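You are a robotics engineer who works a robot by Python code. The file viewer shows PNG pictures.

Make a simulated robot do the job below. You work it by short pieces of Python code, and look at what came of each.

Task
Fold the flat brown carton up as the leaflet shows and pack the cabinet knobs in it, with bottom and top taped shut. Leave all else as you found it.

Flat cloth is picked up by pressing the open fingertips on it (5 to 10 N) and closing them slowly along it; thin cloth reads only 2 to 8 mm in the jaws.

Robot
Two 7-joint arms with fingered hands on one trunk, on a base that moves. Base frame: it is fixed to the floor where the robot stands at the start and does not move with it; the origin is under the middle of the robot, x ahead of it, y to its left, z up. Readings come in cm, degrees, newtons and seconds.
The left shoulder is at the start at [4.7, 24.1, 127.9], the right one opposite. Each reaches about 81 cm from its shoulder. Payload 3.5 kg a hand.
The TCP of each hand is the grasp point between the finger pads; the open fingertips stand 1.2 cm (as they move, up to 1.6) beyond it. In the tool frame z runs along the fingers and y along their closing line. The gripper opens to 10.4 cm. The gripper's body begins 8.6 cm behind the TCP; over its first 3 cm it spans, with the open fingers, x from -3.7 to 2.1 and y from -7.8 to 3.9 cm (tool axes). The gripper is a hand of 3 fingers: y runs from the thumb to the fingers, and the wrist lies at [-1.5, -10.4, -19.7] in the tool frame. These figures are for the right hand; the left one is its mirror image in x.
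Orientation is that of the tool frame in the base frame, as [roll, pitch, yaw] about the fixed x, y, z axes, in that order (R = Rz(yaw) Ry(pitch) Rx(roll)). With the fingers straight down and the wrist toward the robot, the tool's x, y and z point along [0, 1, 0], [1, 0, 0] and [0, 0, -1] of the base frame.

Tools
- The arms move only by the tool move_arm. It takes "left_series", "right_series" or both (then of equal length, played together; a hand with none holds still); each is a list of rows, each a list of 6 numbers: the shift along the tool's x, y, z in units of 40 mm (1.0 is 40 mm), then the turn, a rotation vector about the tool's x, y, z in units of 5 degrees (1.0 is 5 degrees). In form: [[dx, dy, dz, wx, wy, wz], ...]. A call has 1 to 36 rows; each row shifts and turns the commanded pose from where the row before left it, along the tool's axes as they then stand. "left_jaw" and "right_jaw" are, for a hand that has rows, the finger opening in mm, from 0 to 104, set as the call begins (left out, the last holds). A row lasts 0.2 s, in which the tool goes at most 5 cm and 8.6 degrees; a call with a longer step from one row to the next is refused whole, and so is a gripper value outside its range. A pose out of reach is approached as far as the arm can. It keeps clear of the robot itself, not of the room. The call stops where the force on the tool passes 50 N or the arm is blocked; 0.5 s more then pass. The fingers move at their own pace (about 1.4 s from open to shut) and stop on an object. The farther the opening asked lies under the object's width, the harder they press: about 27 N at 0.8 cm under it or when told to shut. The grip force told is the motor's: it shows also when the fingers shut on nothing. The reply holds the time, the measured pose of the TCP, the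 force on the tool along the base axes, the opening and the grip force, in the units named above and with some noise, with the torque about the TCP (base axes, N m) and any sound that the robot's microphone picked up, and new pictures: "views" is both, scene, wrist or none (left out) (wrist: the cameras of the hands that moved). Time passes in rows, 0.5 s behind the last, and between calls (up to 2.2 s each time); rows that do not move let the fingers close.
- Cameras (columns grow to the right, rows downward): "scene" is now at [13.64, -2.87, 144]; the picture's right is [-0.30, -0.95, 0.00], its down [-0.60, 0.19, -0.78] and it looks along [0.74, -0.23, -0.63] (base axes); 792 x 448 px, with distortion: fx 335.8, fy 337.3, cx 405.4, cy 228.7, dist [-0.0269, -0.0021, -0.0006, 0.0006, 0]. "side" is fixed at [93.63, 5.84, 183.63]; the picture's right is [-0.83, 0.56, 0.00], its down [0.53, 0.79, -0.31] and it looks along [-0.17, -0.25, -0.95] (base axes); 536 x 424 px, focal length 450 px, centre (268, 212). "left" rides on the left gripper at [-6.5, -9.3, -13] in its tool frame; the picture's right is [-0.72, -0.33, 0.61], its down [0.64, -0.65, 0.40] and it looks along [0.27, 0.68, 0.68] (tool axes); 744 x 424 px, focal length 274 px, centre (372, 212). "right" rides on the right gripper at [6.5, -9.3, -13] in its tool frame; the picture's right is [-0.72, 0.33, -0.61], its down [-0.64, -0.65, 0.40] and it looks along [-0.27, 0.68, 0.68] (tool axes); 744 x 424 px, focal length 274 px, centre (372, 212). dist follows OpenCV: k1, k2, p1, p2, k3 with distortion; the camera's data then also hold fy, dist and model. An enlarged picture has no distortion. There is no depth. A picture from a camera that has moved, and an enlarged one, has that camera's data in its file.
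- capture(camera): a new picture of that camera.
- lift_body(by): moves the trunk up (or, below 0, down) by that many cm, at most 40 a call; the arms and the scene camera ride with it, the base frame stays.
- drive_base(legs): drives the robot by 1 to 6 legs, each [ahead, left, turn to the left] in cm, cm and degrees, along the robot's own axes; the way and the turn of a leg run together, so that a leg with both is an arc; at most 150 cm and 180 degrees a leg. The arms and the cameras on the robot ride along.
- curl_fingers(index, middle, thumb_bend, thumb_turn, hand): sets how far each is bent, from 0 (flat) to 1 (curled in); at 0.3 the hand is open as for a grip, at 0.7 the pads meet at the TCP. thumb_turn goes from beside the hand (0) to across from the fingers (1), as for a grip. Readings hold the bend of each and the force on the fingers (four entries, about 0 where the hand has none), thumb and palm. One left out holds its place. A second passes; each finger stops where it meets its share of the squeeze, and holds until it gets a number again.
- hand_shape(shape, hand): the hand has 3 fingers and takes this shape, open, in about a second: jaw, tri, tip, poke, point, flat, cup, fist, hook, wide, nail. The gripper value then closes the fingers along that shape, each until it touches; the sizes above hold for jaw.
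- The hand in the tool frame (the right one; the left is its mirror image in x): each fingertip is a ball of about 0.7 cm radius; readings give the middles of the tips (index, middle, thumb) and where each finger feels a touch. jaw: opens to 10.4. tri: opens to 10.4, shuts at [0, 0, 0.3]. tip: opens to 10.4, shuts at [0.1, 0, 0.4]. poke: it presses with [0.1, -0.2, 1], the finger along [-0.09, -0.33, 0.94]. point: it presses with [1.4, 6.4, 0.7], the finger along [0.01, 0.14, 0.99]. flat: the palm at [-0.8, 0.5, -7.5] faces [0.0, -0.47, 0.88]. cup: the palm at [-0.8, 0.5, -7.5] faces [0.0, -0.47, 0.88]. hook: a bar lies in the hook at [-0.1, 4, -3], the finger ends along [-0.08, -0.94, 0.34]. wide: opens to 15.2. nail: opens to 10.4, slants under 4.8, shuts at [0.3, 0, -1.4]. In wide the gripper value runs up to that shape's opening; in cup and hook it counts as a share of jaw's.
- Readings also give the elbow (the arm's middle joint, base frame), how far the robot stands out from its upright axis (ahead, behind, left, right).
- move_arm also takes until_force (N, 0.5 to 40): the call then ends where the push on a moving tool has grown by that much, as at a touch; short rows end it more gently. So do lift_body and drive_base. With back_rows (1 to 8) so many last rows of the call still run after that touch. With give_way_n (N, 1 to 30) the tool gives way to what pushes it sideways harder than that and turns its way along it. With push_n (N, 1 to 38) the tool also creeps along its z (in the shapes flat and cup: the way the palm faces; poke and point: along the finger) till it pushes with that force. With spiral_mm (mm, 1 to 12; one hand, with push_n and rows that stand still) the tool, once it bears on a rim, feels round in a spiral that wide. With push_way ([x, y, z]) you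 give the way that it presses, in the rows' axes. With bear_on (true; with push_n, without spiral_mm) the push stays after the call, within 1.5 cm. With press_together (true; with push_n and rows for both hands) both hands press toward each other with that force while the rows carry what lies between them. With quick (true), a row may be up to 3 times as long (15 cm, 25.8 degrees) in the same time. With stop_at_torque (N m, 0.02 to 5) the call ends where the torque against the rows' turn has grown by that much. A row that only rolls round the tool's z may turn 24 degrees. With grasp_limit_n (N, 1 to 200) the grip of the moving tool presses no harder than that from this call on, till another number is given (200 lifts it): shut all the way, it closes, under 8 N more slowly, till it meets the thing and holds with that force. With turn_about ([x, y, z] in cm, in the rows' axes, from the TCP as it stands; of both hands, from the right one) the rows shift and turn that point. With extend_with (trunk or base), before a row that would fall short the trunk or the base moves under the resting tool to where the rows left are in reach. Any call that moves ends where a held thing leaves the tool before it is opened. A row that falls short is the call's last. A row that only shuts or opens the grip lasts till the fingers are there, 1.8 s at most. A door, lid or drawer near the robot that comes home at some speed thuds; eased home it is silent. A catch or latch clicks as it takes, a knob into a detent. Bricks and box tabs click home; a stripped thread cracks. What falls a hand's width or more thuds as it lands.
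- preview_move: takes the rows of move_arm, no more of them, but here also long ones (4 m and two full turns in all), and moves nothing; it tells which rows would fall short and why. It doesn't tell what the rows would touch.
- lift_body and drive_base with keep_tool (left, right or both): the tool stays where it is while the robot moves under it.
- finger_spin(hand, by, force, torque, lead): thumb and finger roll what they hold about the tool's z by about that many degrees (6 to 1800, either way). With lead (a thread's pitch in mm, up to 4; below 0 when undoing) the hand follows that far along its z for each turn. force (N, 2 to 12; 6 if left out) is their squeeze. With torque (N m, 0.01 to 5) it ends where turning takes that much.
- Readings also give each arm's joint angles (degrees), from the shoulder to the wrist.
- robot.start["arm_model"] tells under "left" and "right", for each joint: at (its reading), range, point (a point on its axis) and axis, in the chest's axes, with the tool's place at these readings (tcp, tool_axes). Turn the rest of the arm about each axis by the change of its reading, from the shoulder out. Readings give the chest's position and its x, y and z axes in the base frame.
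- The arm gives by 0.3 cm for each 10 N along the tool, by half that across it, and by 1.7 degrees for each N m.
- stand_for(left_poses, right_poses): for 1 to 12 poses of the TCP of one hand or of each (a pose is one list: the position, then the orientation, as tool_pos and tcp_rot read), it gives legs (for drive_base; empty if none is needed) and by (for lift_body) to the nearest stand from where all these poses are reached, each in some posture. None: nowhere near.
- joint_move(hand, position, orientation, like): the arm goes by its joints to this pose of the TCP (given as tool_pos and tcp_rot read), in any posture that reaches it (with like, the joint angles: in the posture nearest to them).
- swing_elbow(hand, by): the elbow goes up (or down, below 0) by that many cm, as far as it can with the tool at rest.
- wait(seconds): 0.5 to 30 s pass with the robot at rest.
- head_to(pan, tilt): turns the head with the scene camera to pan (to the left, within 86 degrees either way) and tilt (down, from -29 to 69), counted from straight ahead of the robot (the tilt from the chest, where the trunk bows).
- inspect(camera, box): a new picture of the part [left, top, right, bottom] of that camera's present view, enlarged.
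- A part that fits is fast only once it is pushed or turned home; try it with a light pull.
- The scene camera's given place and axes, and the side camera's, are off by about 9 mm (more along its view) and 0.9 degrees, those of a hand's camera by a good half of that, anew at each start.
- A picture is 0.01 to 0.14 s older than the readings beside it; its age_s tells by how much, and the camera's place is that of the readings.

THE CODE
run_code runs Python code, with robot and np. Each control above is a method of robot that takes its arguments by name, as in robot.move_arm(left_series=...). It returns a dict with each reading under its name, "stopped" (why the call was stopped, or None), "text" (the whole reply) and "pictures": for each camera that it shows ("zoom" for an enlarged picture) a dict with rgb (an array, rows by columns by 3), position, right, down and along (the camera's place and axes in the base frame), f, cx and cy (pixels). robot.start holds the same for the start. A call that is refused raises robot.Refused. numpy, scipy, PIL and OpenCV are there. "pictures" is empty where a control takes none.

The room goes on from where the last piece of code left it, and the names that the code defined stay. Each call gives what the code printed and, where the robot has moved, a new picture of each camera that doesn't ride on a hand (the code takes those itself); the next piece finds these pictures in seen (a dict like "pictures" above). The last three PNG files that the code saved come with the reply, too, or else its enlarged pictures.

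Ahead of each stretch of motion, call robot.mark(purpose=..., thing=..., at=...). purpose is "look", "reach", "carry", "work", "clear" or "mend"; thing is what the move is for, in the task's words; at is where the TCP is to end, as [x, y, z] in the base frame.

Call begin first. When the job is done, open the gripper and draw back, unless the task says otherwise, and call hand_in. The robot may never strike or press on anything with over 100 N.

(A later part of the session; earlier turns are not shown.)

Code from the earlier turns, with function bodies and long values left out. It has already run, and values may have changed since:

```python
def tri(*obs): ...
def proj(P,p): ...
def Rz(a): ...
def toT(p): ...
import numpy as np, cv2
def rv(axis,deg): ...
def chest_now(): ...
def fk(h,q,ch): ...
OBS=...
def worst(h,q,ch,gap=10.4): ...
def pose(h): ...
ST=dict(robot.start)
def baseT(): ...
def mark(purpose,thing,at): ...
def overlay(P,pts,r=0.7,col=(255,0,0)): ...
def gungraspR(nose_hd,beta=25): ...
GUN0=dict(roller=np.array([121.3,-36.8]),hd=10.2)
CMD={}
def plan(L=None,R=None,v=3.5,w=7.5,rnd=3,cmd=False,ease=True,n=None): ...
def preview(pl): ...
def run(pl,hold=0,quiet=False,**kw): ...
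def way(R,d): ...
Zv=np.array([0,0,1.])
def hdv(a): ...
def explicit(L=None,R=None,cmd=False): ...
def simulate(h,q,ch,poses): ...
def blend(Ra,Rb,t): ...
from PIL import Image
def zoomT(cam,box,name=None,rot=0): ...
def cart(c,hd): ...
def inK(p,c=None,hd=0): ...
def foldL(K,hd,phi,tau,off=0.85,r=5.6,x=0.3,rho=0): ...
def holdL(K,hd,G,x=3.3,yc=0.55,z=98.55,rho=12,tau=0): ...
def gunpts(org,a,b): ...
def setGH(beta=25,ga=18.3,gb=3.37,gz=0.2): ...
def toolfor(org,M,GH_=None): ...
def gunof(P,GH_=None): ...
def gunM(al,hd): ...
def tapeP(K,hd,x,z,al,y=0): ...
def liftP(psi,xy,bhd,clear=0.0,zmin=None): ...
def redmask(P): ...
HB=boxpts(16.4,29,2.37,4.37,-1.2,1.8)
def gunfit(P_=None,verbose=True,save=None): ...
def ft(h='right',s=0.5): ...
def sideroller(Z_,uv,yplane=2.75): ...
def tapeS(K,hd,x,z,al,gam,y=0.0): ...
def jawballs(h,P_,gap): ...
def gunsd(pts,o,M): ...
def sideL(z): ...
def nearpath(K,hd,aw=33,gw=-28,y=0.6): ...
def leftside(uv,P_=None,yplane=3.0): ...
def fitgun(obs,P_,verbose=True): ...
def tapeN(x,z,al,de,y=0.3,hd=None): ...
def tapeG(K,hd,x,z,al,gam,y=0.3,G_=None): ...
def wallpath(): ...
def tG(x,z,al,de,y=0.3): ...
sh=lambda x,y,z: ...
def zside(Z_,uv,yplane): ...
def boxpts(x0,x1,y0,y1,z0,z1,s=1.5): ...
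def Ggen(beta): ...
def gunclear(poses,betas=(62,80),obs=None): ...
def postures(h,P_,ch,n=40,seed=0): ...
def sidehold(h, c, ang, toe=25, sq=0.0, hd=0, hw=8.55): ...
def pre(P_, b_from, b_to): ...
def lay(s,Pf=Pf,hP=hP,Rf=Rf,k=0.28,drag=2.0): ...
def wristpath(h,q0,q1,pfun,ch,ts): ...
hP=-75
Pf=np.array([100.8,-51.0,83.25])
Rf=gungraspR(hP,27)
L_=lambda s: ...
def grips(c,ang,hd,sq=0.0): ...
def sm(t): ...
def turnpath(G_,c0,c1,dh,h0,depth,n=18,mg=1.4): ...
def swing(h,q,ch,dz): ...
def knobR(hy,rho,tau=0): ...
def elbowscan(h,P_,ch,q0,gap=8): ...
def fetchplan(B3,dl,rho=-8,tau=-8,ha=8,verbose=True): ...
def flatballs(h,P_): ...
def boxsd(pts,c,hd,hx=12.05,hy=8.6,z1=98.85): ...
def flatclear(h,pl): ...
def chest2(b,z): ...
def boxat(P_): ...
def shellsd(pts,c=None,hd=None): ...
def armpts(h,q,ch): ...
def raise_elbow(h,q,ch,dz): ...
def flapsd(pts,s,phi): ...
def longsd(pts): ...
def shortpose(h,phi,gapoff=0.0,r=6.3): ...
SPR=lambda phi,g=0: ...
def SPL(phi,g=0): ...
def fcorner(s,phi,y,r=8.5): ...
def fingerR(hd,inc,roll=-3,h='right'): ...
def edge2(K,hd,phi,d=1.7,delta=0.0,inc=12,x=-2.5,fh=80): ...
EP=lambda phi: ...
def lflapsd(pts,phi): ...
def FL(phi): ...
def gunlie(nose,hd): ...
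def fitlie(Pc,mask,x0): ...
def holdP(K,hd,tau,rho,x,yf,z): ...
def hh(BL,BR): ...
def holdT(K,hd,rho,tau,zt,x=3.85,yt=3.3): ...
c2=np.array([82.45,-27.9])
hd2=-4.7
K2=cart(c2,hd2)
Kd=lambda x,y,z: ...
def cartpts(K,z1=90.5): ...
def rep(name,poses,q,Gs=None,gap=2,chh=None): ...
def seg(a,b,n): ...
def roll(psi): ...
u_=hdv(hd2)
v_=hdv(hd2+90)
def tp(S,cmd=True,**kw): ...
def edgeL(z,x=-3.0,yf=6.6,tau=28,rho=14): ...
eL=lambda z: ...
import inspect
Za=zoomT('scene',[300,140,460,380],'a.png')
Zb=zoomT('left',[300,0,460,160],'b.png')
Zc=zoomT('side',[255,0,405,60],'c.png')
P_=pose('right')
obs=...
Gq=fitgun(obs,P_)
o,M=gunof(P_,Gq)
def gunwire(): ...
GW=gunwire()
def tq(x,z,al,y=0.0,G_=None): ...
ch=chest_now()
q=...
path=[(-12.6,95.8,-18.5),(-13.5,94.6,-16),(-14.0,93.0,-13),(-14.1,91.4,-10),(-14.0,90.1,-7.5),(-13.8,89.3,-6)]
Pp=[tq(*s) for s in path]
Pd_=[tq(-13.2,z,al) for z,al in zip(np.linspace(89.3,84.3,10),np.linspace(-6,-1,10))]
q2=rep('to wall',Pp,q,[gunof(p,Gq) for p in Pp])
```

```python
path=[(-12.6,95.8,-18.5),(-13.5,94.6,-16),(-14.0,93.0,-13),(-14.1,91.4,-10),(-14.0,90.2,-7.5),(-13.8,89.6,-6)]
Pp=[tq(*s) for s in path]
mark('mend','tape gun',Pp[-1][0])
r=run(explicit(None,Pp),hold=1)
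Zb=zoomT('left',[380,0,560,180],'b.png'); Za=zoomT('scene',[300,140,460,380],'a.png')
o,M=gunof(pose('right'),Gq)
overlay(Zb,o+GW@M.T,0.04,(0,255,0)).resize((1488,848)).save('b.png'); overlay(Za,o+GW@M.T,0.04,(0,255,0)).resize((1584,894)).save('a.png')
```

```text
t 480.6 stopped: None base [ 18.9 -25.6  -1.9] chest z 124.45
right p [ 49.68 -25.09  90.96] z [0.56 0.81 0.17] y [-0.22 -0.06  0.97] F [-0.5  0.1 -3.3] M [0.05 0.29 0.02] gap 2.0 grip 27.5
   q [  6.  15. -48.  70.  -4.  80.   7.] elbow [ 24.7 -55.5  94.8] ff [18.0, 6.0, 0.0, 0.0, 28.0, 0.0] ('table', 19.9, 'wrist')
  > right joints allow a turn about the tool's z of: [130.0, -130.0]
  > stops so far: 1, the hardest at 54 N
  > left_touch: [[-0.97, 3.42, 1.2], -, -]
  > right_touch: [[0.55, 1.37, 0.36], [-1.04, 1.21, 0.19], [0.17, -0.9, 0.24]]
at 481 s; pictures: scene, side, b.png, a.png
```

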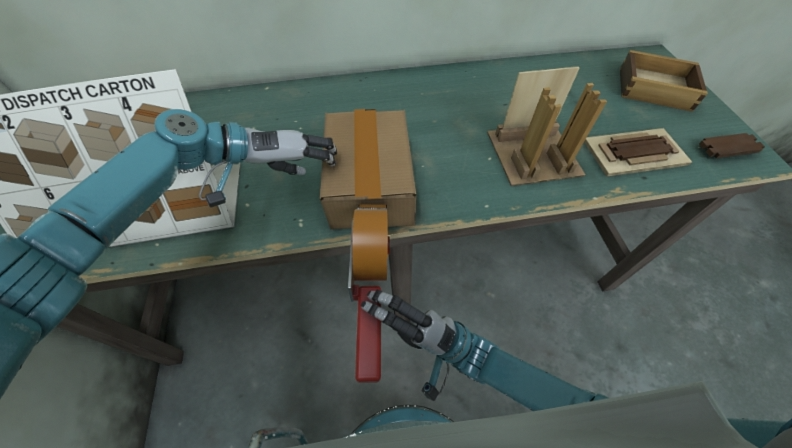

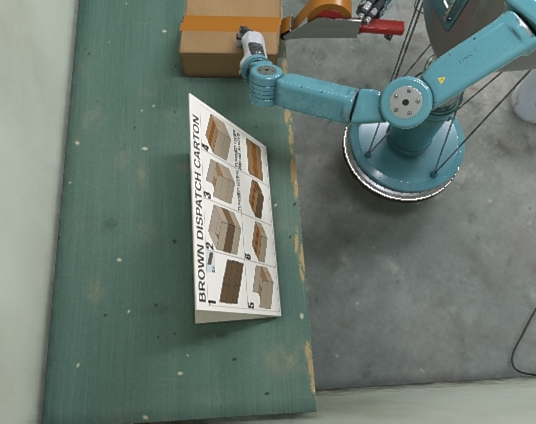

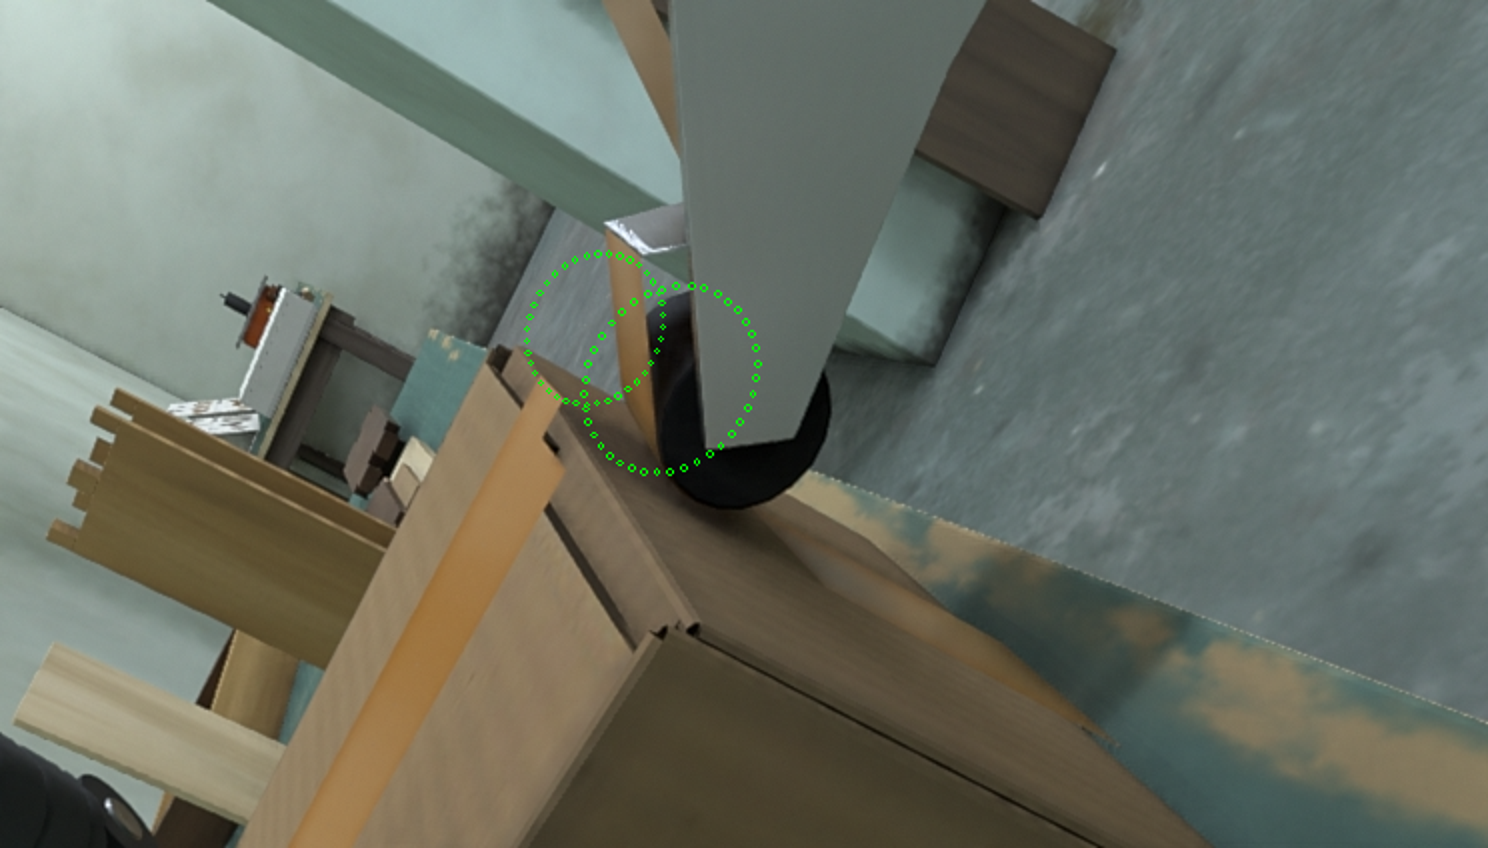

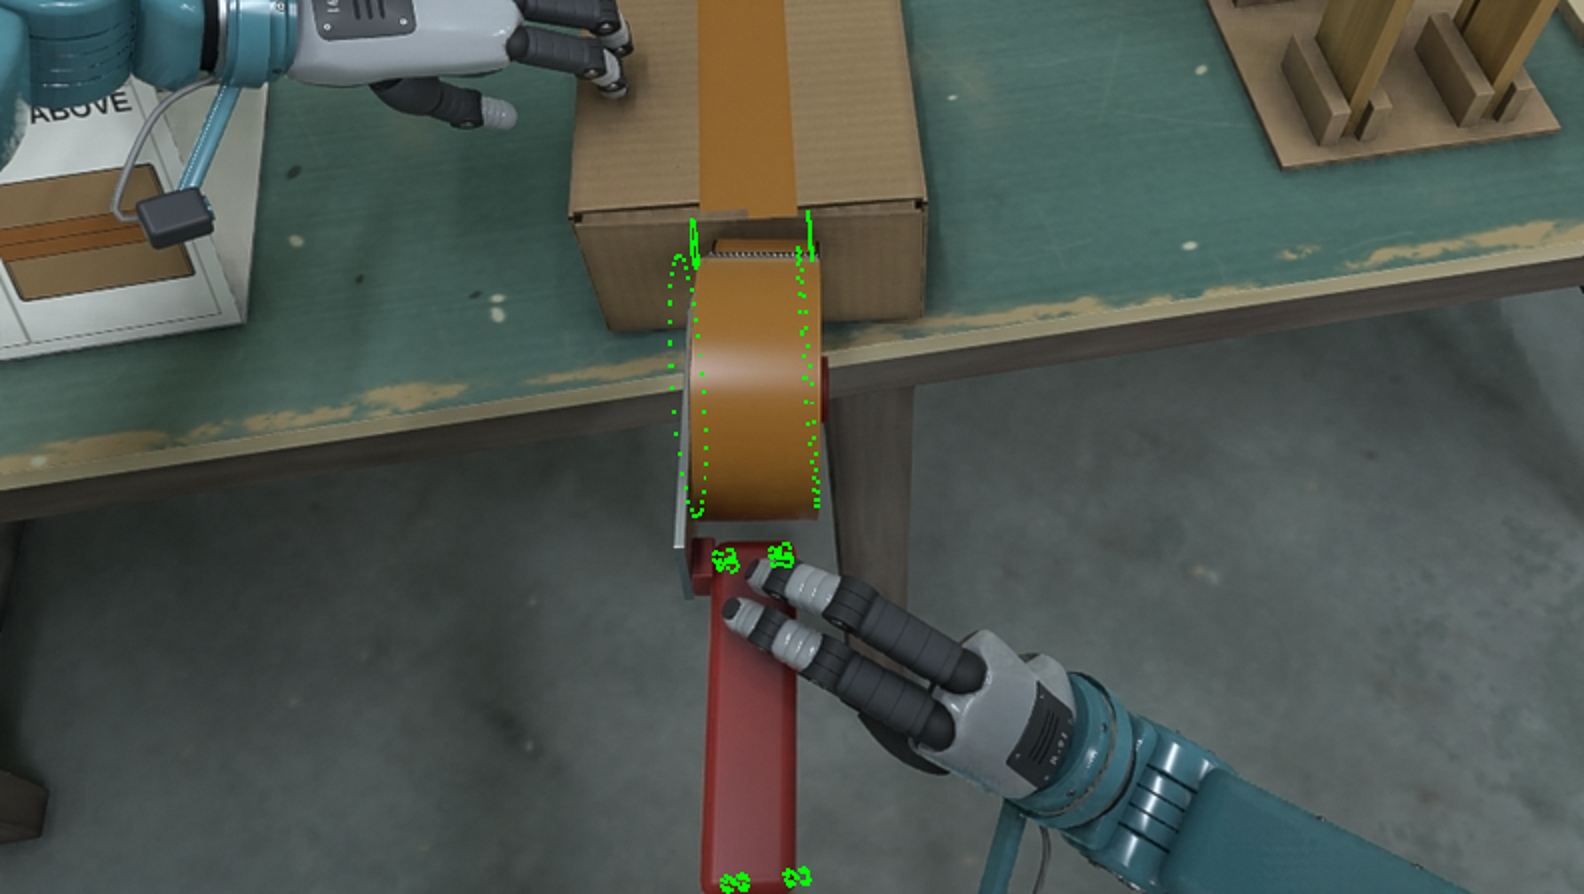

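```python
Zc=zoomT('side',[255,0,405,60],'c.png')
P_=pose('right')
obs=[(Zb,(373,207),(0,0,2.8),0.1),(Za,(374,446),(28.9,3.9,0.3),0.25),(Za,(377,274),(17.0,3.9,0.3),0.3),(Za,(412,195),(10.2,5.95,-2.8),0.3),(Za,(383,121),(0,1.17,0),0.2)]
Gq=fitgun(obs,P_)
for a,b in [((698/2,625/2),(576/2,222/2)),((515/2,348/2),(924/2,210/2))]:
    p,e=tri((Zb,*a),(Za,*b)); print(inK(p,c2,hd2),e)
o,M=gunof(P_,Gq)
overlay(Zc,o+GW@M.T,0.04,(0,255,0)).resize((1072,848)).save('c.png')
pts=np.array([K2(-12.05,y,z) for y in (-2.4,2.4) for z in (90,89,88,87,86,85,84)])
overlay(Zb,np.vstack([pts,o+GW@M.T]),0.04,(0,255,0)).resize((1488,848)).save('b.png')
```

```text
fit [-0.49 -0.02  0.36  8.23  3.06  7.02] res [-0.4 -0.   0.3 -0.5 -0.2  1.7  0.2 -1.1 -0.   1. ]
roller [-13.9, -0.8, 88.4] alpha -2.1 zg in K [0.04 1.   0.01]
[-11.9, 8.4, 89.8] [0.04, 0.04]
[-12.6, -8.6, 89.8] [0.03, 0.03]
at 481 s; pictures: c.png, b.png
```

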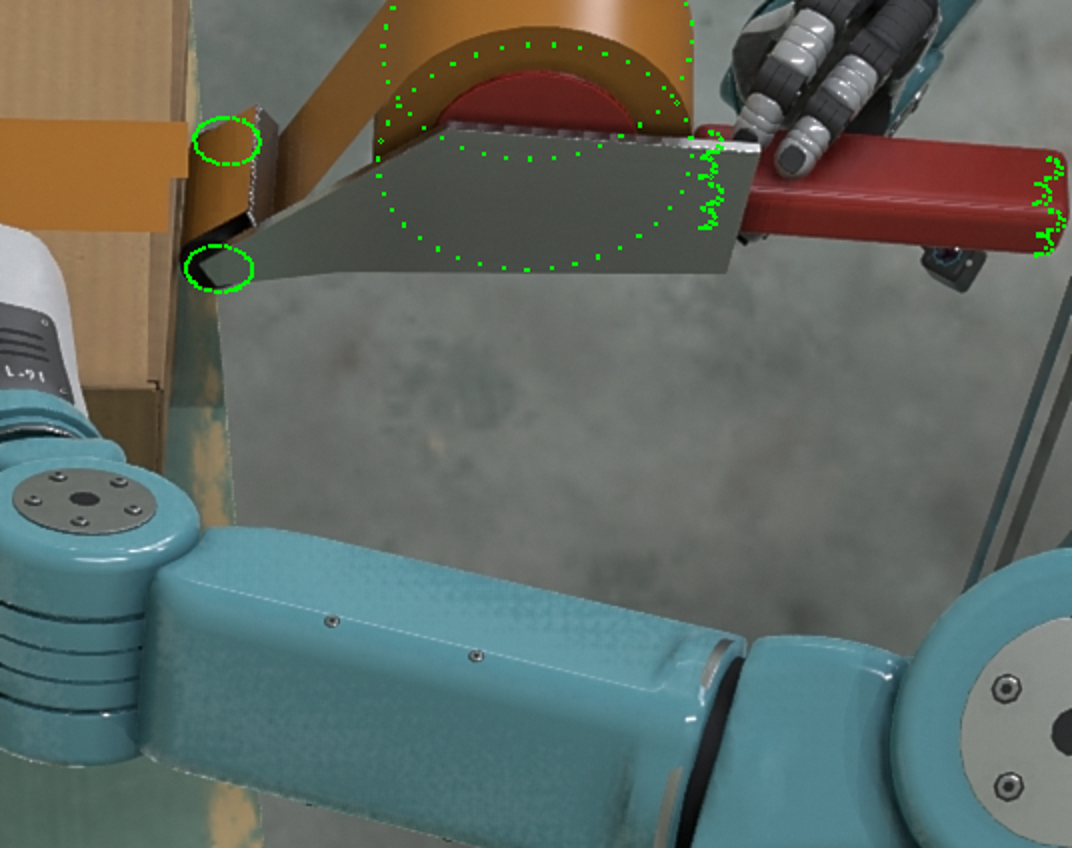

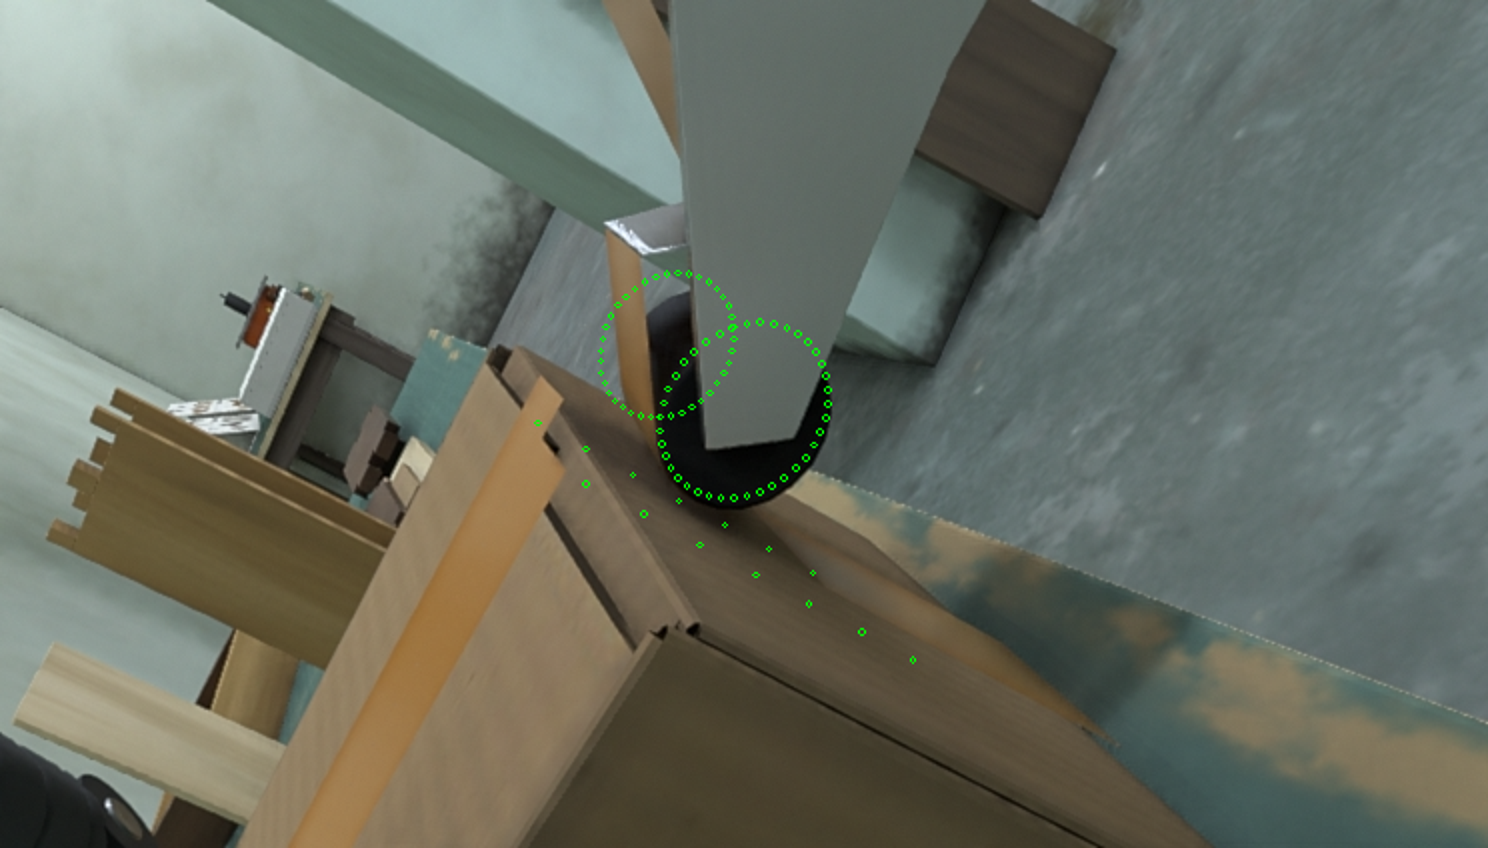

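```python
p0,R0=CMD['right'] if isinstance(CMD.get('right'),tuple) else pose('right')
print(np.round(p0,2))
un=hdv(hd2-2.3); vn=hdv(hd2+87.7)
offs=[0.55*Zv+0.3*vn,1.05*Zv+0.6*vn]+[1.05*Zv+0.6*vn]*5+[(1.05-d)*Zv+0.6*vn for d in (0.2,0.55,1.0,1.5,2.0,2.5,3.0,3.5,4.0,4.5,5.0,5.4,5.7)]
Pp=[(p0+o_,R0) for o_ in offs]
q=np.array(ST['right_joint angles']); rep('down',Pp,q)
mark('work','tape gun',Pp[-1][0])
r=run(explicit(None,Pp,cmd=True),hold=0,push_n=5,push_way=way(R0,un))
Zb=zoomT('left',[400,0,600,200],'b.png'); Za=zoomT('scene',[320,160,440,280],'a.png')
```

```text
[ 49.59 -24.99  90.88]
down [ 11.   7. -49.  47.  -5.  93.   5.] {'step': 3, 'margin': 22, 'err': 0.01, 'min6': 78, 'worst': ('table', 18.4, 'thumb')} {'hands': 24.9, 'hand-carton': 19.2}
t 485.1 stopped: None base [ 18.9 -25.6  -1.9] chest z 124.46
right p [ 50.1  -24.41  86.24] z [0.55 0.82 0.17] y [-0.21 -0.06  0.98] F [-6.3  1.4 -4.1] M [0.06 0.39 0.04] gap 2.02 grip 26.4
   q [ 11.   7. -49.  47.  -5.  93.   6.] elbow [ 28.4 -51.3  94.4] ff [18.9, 6.7, 0.0, 0.0, 28.9, 0.1] ('table', 18.6, 'thumb')
  > right joints allow a turn about the tool's z of: [140.0, -130.0]
  > heard: rip, rip, snap, rip
  > stops so far: 1, the hardest at 54 N
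  > left_touch: [[-1.03, 3.51, 1.12], -, -]
  > right_touch: [[0.58, 1.45, 0.33], [-1.02, 1.14, 0.16], [0.07, -0.75, 0.28]]
at 485 s; pictures: scene, side, b.png, a.png
```

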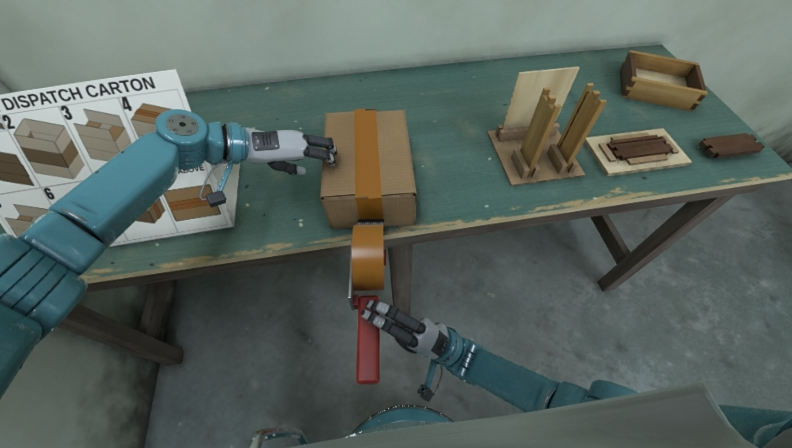

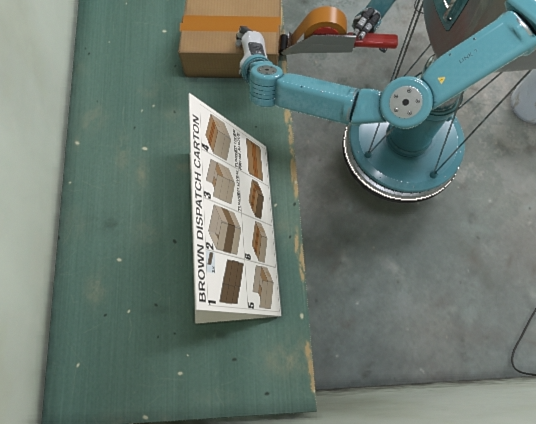

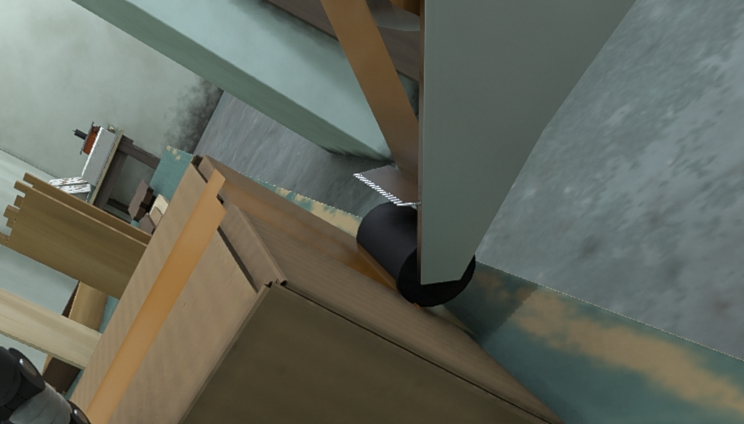

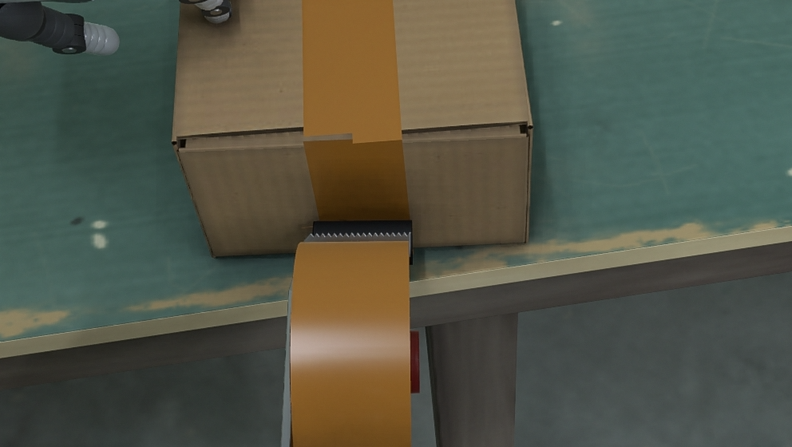

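```python
Za=zoomT('scene',[335,180,405,235],'a.png'); Zb=zoomT('left',[430,40,540,150],'b.png'); Zc=zoomT('scene',[315,100,425,200],'c.png')
for n in 'abc':
    im=Image.open(n+'.png'); im.resize((im.width*2,im.height*2),Image.LANCZOS).save(n+'.png')
```

```text
at 485 s; pictures: a.png, b.png, c.png
```

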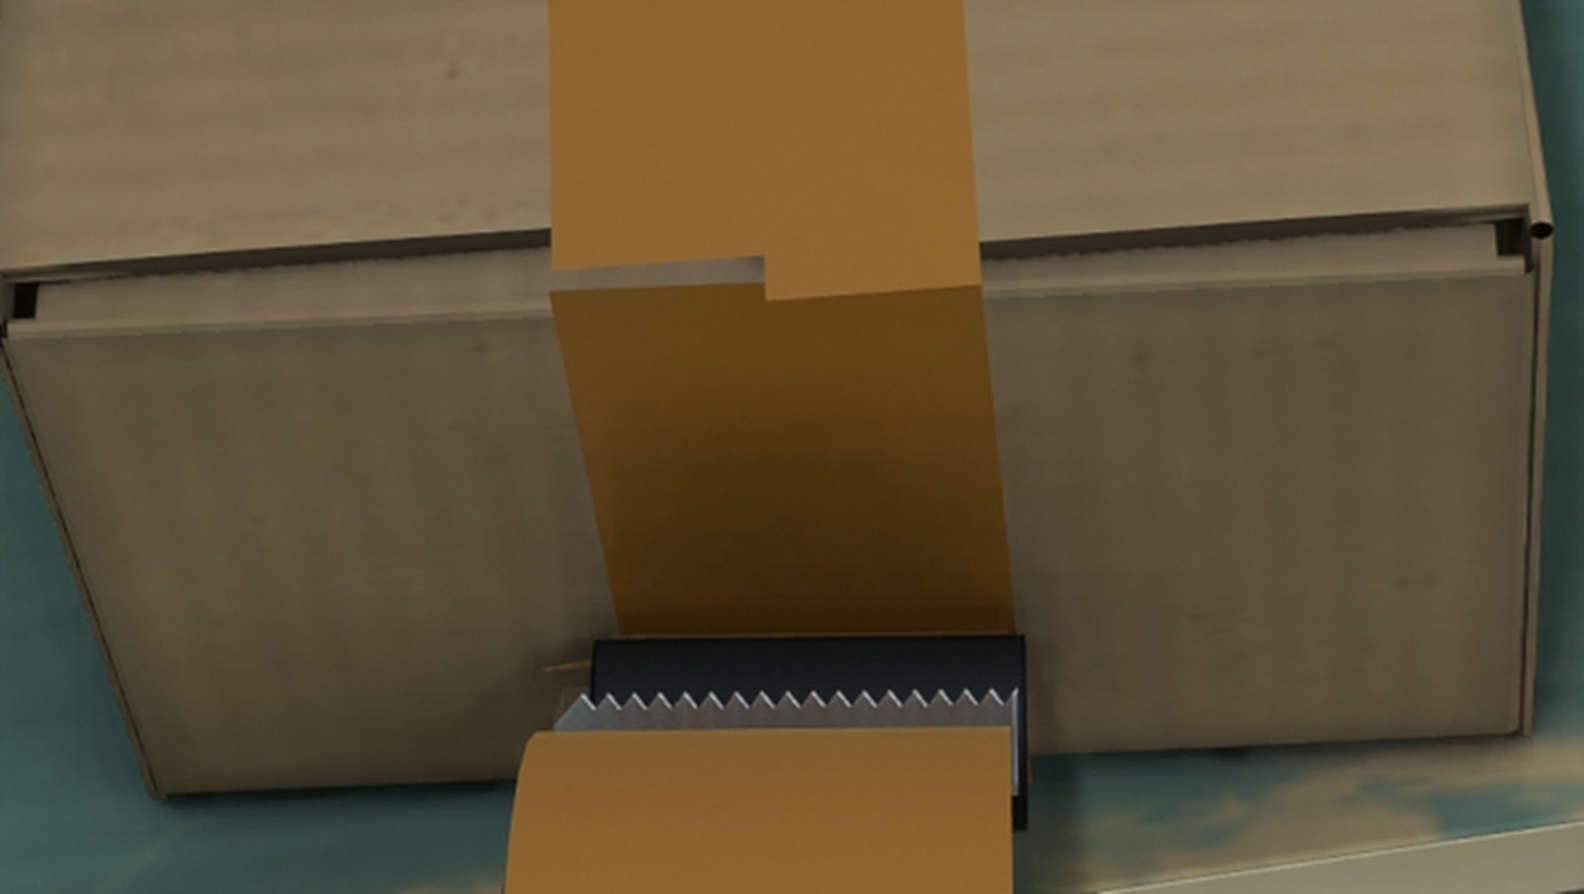

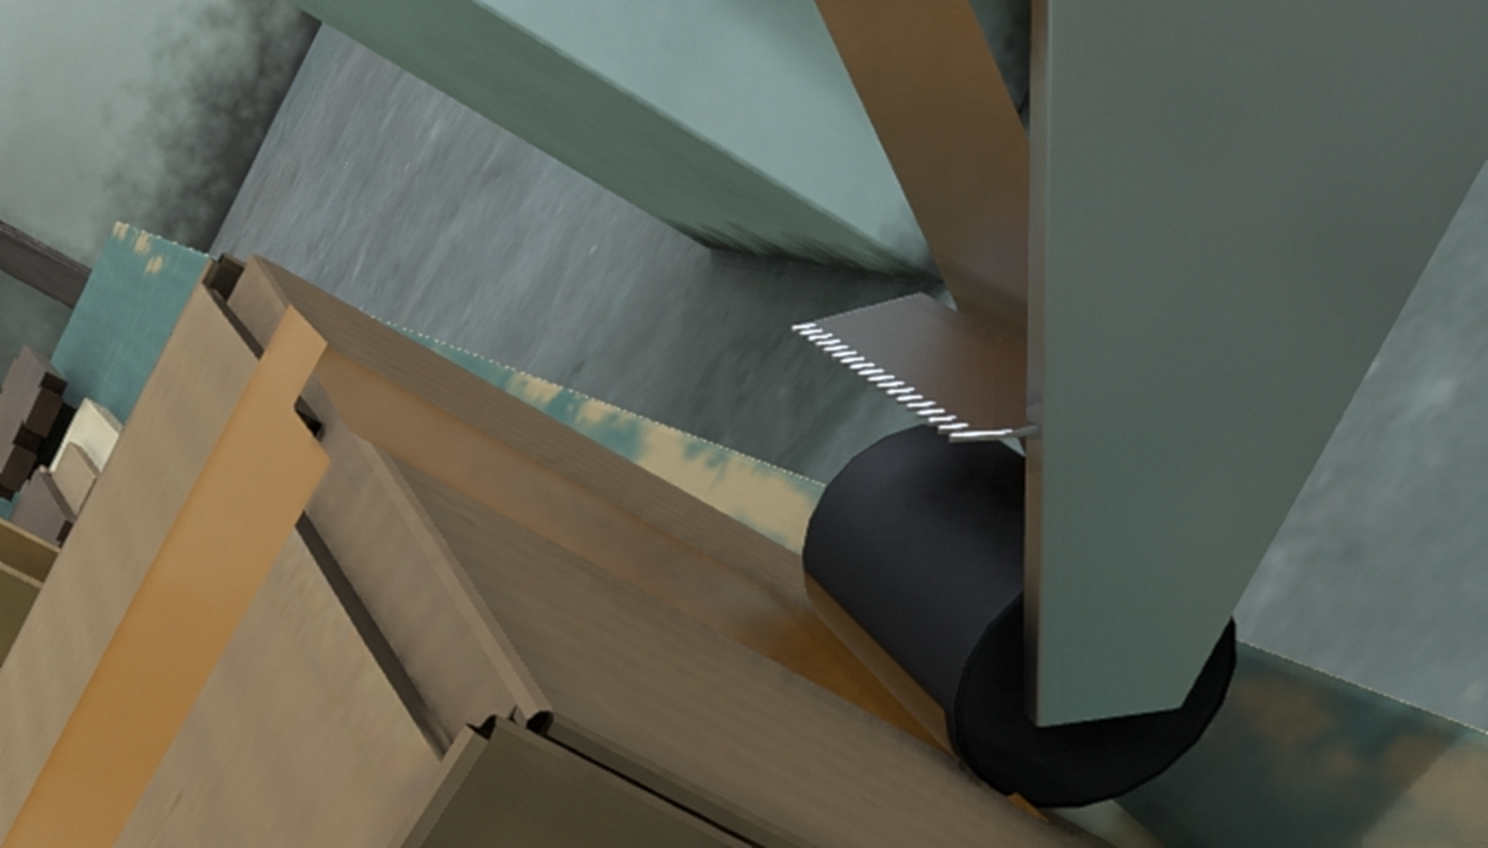

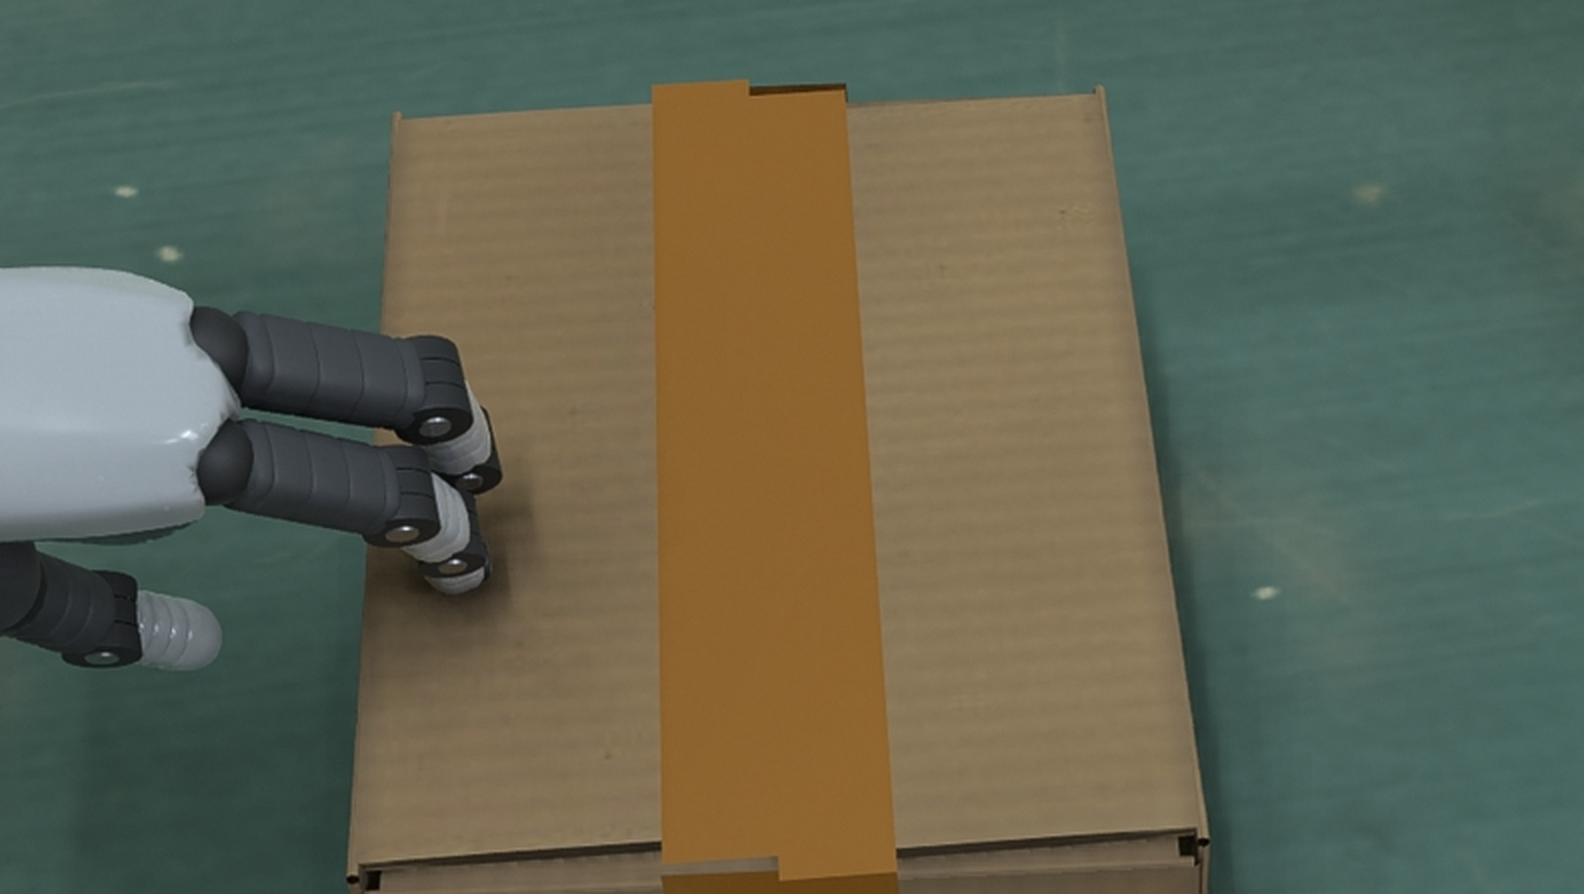

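```python
print('Pf',Pf,'hP',hP); print(np.round(Rf,2)); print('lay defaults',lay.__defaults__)
print('GUN0',GUN0)
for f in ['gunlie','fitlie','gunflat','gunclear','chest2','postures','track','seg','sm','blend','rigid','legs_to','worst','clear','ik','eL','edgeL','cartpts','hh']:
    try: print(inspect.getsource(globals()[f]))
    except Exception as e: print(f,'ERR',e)
print(OBS)
print(ST['left_joint angles'],toT(np.array(ST['left_elbow'])) if callable(toT) else '', ST['trunk travel left (down, up)'], ST['stands out'])
print(ch)
```

```text
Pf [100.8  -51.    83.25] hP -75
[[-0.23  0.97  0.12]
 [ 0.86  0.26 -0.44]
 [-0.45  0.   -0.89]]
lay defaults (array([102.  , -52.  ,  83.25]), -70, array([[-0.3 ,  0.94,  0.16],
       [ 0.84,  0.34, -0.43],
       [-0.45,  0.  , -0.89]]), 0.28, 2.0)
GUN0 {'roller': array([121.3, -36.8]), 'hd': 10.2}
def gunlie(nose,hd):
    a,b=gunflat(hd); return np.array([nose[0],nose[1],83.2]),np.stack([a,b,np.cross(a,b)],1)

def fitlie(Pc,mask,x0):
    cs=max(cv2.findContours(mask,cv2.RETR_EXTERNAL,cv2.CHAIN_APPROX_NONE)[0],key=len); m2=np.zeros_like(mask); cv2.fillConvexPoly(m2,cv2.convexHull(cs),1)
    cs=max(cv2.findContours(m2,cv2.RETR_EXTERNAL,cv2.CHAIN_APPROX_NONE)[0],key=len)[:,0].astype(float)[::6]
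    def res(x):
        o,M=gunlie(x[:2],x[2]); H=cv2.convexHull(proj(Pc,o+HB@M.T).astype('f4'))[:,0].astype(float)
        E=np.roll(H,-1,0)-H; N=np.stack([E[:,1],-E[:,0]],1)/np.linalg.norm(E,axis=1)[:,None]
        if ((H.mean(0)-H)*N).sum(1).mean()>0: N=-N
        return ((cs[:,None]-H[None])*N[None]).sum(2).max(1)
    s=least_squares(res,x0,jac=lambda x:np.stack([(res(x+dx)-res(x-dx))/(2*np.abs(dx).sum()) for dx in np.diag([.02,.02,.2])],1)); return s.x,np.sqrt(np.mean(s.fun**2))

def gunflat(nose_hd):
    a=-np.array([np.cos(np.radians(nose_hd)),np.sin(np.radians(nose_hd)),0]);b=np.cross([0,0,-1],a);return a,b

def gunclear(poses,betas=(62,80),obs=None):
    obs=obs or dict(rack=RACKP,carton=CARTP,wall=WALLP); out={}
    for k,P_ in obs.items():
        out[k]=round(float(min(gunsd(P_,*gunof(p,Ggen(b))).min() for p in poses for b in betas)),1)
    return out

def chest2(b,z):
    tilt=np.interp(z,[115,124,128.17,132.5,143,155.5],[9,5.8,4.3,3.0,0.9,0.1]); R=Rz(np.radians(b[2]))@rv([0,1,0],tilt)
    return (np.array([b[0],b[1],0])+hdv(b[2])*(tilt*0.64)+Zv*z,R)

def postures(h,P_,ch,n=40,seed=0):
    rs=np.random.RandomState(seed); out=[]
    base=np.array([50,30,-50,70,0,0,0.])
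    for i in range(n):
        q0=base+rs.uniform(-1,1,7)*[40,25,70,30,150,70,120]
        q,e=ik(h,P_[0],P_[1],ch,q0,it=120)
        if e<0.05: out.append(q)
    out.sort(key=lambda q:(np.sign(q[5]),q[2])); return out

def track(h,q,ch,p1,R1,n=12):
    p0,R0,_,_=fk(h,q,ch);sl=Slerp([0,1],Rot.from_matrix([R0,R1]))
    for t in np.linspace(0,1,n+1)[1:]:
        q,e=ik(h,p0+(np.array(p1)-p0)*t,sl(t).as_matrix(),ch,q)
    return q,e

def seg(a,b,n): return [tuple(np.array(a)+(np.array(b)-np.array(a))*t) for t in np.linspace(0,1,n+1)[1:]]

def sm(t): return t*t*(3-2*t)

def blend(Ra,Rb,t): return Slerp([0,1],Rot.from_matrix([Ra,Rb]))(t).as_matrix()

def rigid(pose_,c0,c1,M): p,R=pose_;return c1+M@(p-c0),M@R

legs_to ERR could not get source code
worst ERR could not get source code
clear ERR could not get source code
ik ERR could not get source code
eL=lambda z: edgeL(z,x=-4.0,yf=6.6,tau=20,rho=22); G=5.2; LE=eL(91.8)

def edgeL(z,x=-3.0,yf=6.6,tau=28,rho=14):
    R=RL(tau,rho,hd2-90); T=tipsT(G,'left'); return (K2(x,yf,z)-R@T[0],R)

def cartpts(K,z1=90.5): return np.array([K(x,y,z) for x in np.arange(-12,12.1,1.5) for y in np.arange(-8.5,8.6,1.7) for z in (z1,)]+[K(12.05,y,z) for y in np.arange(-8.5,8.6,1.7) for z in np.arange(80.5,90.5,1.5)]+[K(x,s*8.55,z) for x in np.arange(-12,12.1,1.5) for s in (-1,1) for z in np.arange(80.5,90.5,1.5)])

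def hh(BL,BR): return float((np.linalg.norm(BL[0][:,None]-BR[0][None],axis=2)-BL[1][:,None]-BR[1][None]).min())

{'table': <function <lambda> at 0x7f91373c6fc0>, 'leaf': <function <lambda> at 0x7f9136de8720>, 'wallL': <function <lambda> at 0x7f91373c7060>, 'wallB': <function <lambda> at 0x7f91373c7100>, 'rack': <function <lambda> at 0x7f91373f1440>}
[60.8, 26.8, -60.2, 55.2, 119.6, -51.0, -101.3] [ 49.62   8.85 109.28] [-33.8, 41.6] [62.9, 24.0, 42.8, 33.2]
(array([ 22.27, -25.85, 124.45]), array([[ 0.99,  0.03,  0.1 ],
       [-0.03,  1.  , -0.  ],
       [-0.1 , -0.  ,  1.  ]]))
at 485 s; pictures: none, as the robot has not moved
```

```python
hP3=15.0
Rf3=gungraspR(hP3,27); nose3=np.array([120.3,-37.3])
o,M=gunlie(nose3,hP3); Pf3=o+M@np.array([18.8,3.0,0]); Pf3[2]=83.25
o0,M0=gunlie(GUN0['roller'],GUN0['hd'])
for g in [(0,0,0),(10,4.5,0),(18,3.4,0),(29,3.4,0)]: print(g,np.round(o+M@g,1),np.round(np.linalg.norm(o+M@g-o0-M0@g),1))
print(Pf3)
L3=[lay(s,Pf3,hP3,Rf3,0.28,2.0) for s in (55,45,35,25,15,5,0)]
for b3 in [(43,-22,-2),(45,-20,-2),(46,-18,0)]:
  for cz in (124.5,120):
    ch3=chest2(b3,cz)
    ps=postures('right',L3[0],ch3,n=24)
    print(b3,cz,len(ps))
    for qq in ps[::max(1,len(ps)//5)]:
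        q2,inf=simulate('right',qq,ch3,L3); print('   ',np.round(qq),'->',np.round(q2),inf)
print(L3[0])
```

```text
(0, 0, 0) [120.3 -37.3  83.2] 1.1
(10, 4.5, 0) [109.5 -35.5  83.2] 1.8
(18, 3.4, 0) [102.  -38.7  83.2] 2.2
(29, 3.4, 0) [ 91.4 -41.5  83.2] 3.0
[101.36 -39.27  83.25]
(43, -22, -2) 124.5 0
(43, -22, -2) 120 0
(45, -20, -2) 124.5 0
(45, -20, -2) 120 0
(46, -18, 0) 124.5 0
(46, -18, 0) 120 0
(array([113.82, -35.93,  98.46]), array([[-0.95, -0.26,  0.19],
       [-0.25,  0.97,  0.05],
       [-0.2 , -0.  , -0.98]]))
at 485 s; pictures: none, as the robot has not moved
```

```python
q=np.array(ST['right_joint angles']); out=fk('right',q,chest_now()); print(out[2] if len(out)>2 else ''); 
for b3 in [(44,-22,-2),(47,-18,0)]:
  for cz in (124.5,118):
    ch3=chest2(b3,cz); sh=fk('right',q,ch3)[2][1]
    print(b3,cz,'shoulder',np.round(sh,1),[round(float(np.linalg.norm(p+R@np.array([-1.5,-10.4,-19.7])-sh)),1) for p,R in L3])
J=out[2]; print(np.linalg.norm(J[3]-J[1]),np.linalg.norm(J[5]-J[3]))
```

```text
[[ 23.63 -43.26 124.27]
 [ 23.4  -49.96 124.27]
 [ 24.24 -51.09 115.33]
 [ 28.2  -51.6   94.39]
 [ 32.08 -49.33  86.19]
 [ 42.79 -40.91  73.03]
 [ 44.51 -37.52  77.  ]]
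(44, -22, -2) 124.5 shoulder [ 48.7 -46.2 124.3] [65.7, 61.8, 58.4, 55.9, 54.2, 53.4, 53.4]
(44, -22, -2) 118 shoulder [ 50.2 -46.3 117.7] [63.9, 59.8, 56.1, 53.2, 51.0, 49.8, 49.5]
(47, -18, 0) 124.5 shoulder [ 52.6 -42.  124.3] [62.0, 58.2, 55.0, 52.6, 51.1, 50.5, 50.5]
(47, -18, 0) 118 shoulder [ 54.1 -42.  117.7] [60.2, 56.2, 52.7, 49.8, 47.8, 46.7, 46.6]
30.301288944725982 27.993063673713692
at 485 s; pictures: none, as the robot has not moved
```

```python
Zb=zoomT('left',[430,40,540,150]); Za=zoomT('scene',[300,140,460,400],'a.png')
P_=pose('right'); o,M=gunof(P_,Gq); print(inK(o,c2,hd2), proj(Zb,o+M@[0,0,2.8]))
Gq2=fitgun([(Zb,(548,341),(0,0,2.8),0.1),(Zb,(456,272),(0,0,-2.6),0.3)],P_)
o,M=gunof(P_,Gq2)
b0=baseT(); b3=(44,-22,-2); ch=chest_now(); ch3=chest2(b3,124.45)
x0,y0,z0=inK(o,c2,hd2); al0=np.degrees(np.arctan2(M[2,0],-M[:,0]@u_))
def gp(x,y,z,al,dh=0): return toolfor(K2(x,y,z),Rz(np.radians(dh))@rv(v_,al-al0)@M,Gq2)
cut=[gp(x0-0.05,y0,z0+0.1,al0+3),gp(x0-0.15,y0,z0+0.2,al0+9),gp(x0-0.3,y0,z0+0.4,al0+16),gp(x0-0.7,y0,z0+0.9,al0+22),gp(x0-1.3,y0-0.1,z0+2.2,al0+25)]
Rpost=toolfor(np.array([96.5,-33,97.]),gunM(25,5),Gq2); Rpre=pre(Rpost,b0,b3); oe,Me=gunof(Rpre,Gq2); print('end roller',inK(oe,c2,hd2),Rpre[0])
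xe,ye,ze=inK(oe,c2,hd2)
for t,dx in ((0.22,-1.9),(0.48,-2.0),(0.72,-1.2),(0.9,0.6),(1,None)):
    Mb=blend(gunof(cut[4],Gq2)[1],Me,sm(t)); cut.append(toolfor(K2(xe if dx is None else x0+dx,y0+(ye-y0)*sm(t),z0+2.2+(ze-z0-2.2)*t),Mb,Gq2))
q=np.array(ST['right_joint angles']); q2=rep('cut+lift',cut,q,[gunof(p,Gq2) for p in cut])
print([round(float(np.linalg.norm(a[0]-b[0])),1) for a,b in zip([P_]+cut,cut)])
Rf3=gungraspR(hP3,28)
lay3=lambda s,drag=1.0: lay(s,Pf3,hP3,Rf3,-0.2,drag)
L3=[lay3(s) for s in (32,25,18,10,5,0)]
Hov=(L3[0][0]+np.array([0,0,5]),L3[0][1])
def carry(n=14):
    out=[]
    for t in np.linspace(0,1,n+1)[1:]:
        s=sm(t); p=Rpost[0]+(Hov[0]-Rpost[0])*np.array([s,s,0])+Zv*((Hov[0][2]-Rpost[0][2])*s**3+3*np.sin(np.pi*s))
        out.append((p,blend(Rpost[1],Hov[1],s)))
    return out
Cy=carry(); print('after drive',worst('right',q2,ch3))
q3,inf=simulate('right',q2,ch3,Cy); print(np.round(q3),inf); q4,inf=simulate('right',q3,ch3,L3); print(np.round(q4),inf)
CARTP=cartpts(K2)
print(gunclear(Cy,betas=(28,45,65)),gunclear(Cy[7:],betas=(65,70)))
print([round(float((boxsd(c,c2,hd2,z1=90.5)-r_).min()),1) for c,r_ in (jawballs('right',P_,2) for P_ in [Rpost]+Cy+L3)])
print(Hov, np.round(gunof(Hov,Ggen(65))[0],1))
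```

```text
[-13.6, 0.1, 83.6] [[529.72 331.44]]
fit [-0.65 -0.05  0.18  4.52  3.27 10.43] res [ 0.  -0.2  0.1  0. ]
roller [-13.5, 0.4, 83.1] alpha -0.5 zg in K [0.02 1.   0.09]
end roller [-10.3, -9.5, 97.0] [ 55.67 -37.56 107.99]
cut+lift [  7.  54. -35. 119.  17.  40.  42.] {'step': 13, 'margin': 23, 'err': 0.01, 'min6': 39, 'worst': ('table', 18.1, 'thumb')} {'hands': 21.8, 'hand-carton': 16.9, 'gun-left': 10.0, 'gun-rack': 23.5, 'gun-carton': 2.1}
[1.1, 2.1, 2.5, 2.3, 2.1, 3.0, 5.4, 5.2, 3.5, 2.9]
after drive ('rack', 4.5, 'wrist')
[ 85.  35. -88.  67. -58.  48.  76.] {'step': 13, 'margin': 25, 'err': 0.01, 'min6': 33, 'worst': ('rack', 2.8, 'wrist')}
[ 69.  33. -89.  60. -56.  43.  65.] {'step': 6, 'margin': 55, 'err': 0.01, 'min6': 43, 'worst': ('table', 4.5, 'fing')}
{'rack': 20.9, 'carton': 6.1, 'wall': -0.3} {'rack': 21.5, 'carton': 11.7, 'wall': 1.1}
[11.8, 12.1, 13.0, 14.3, 16.1, 17.0, 17.3, 17.0, 16.3, 15.6, 14.9, 13.7, 13.1, 12.7, 12.6, 9.3, 7.0, 5.0, 2.9, 1.9, 1.1]
(array([106.35, -37.93,  98.45]), array([[-0.8 , -0.26,  0.55],
       [-0.21,  0.97,  0.15],
       [-0.56,  0.  , -0.83]])) [123.  -37.   89.1]
at 485 s; pictures: a.png
```

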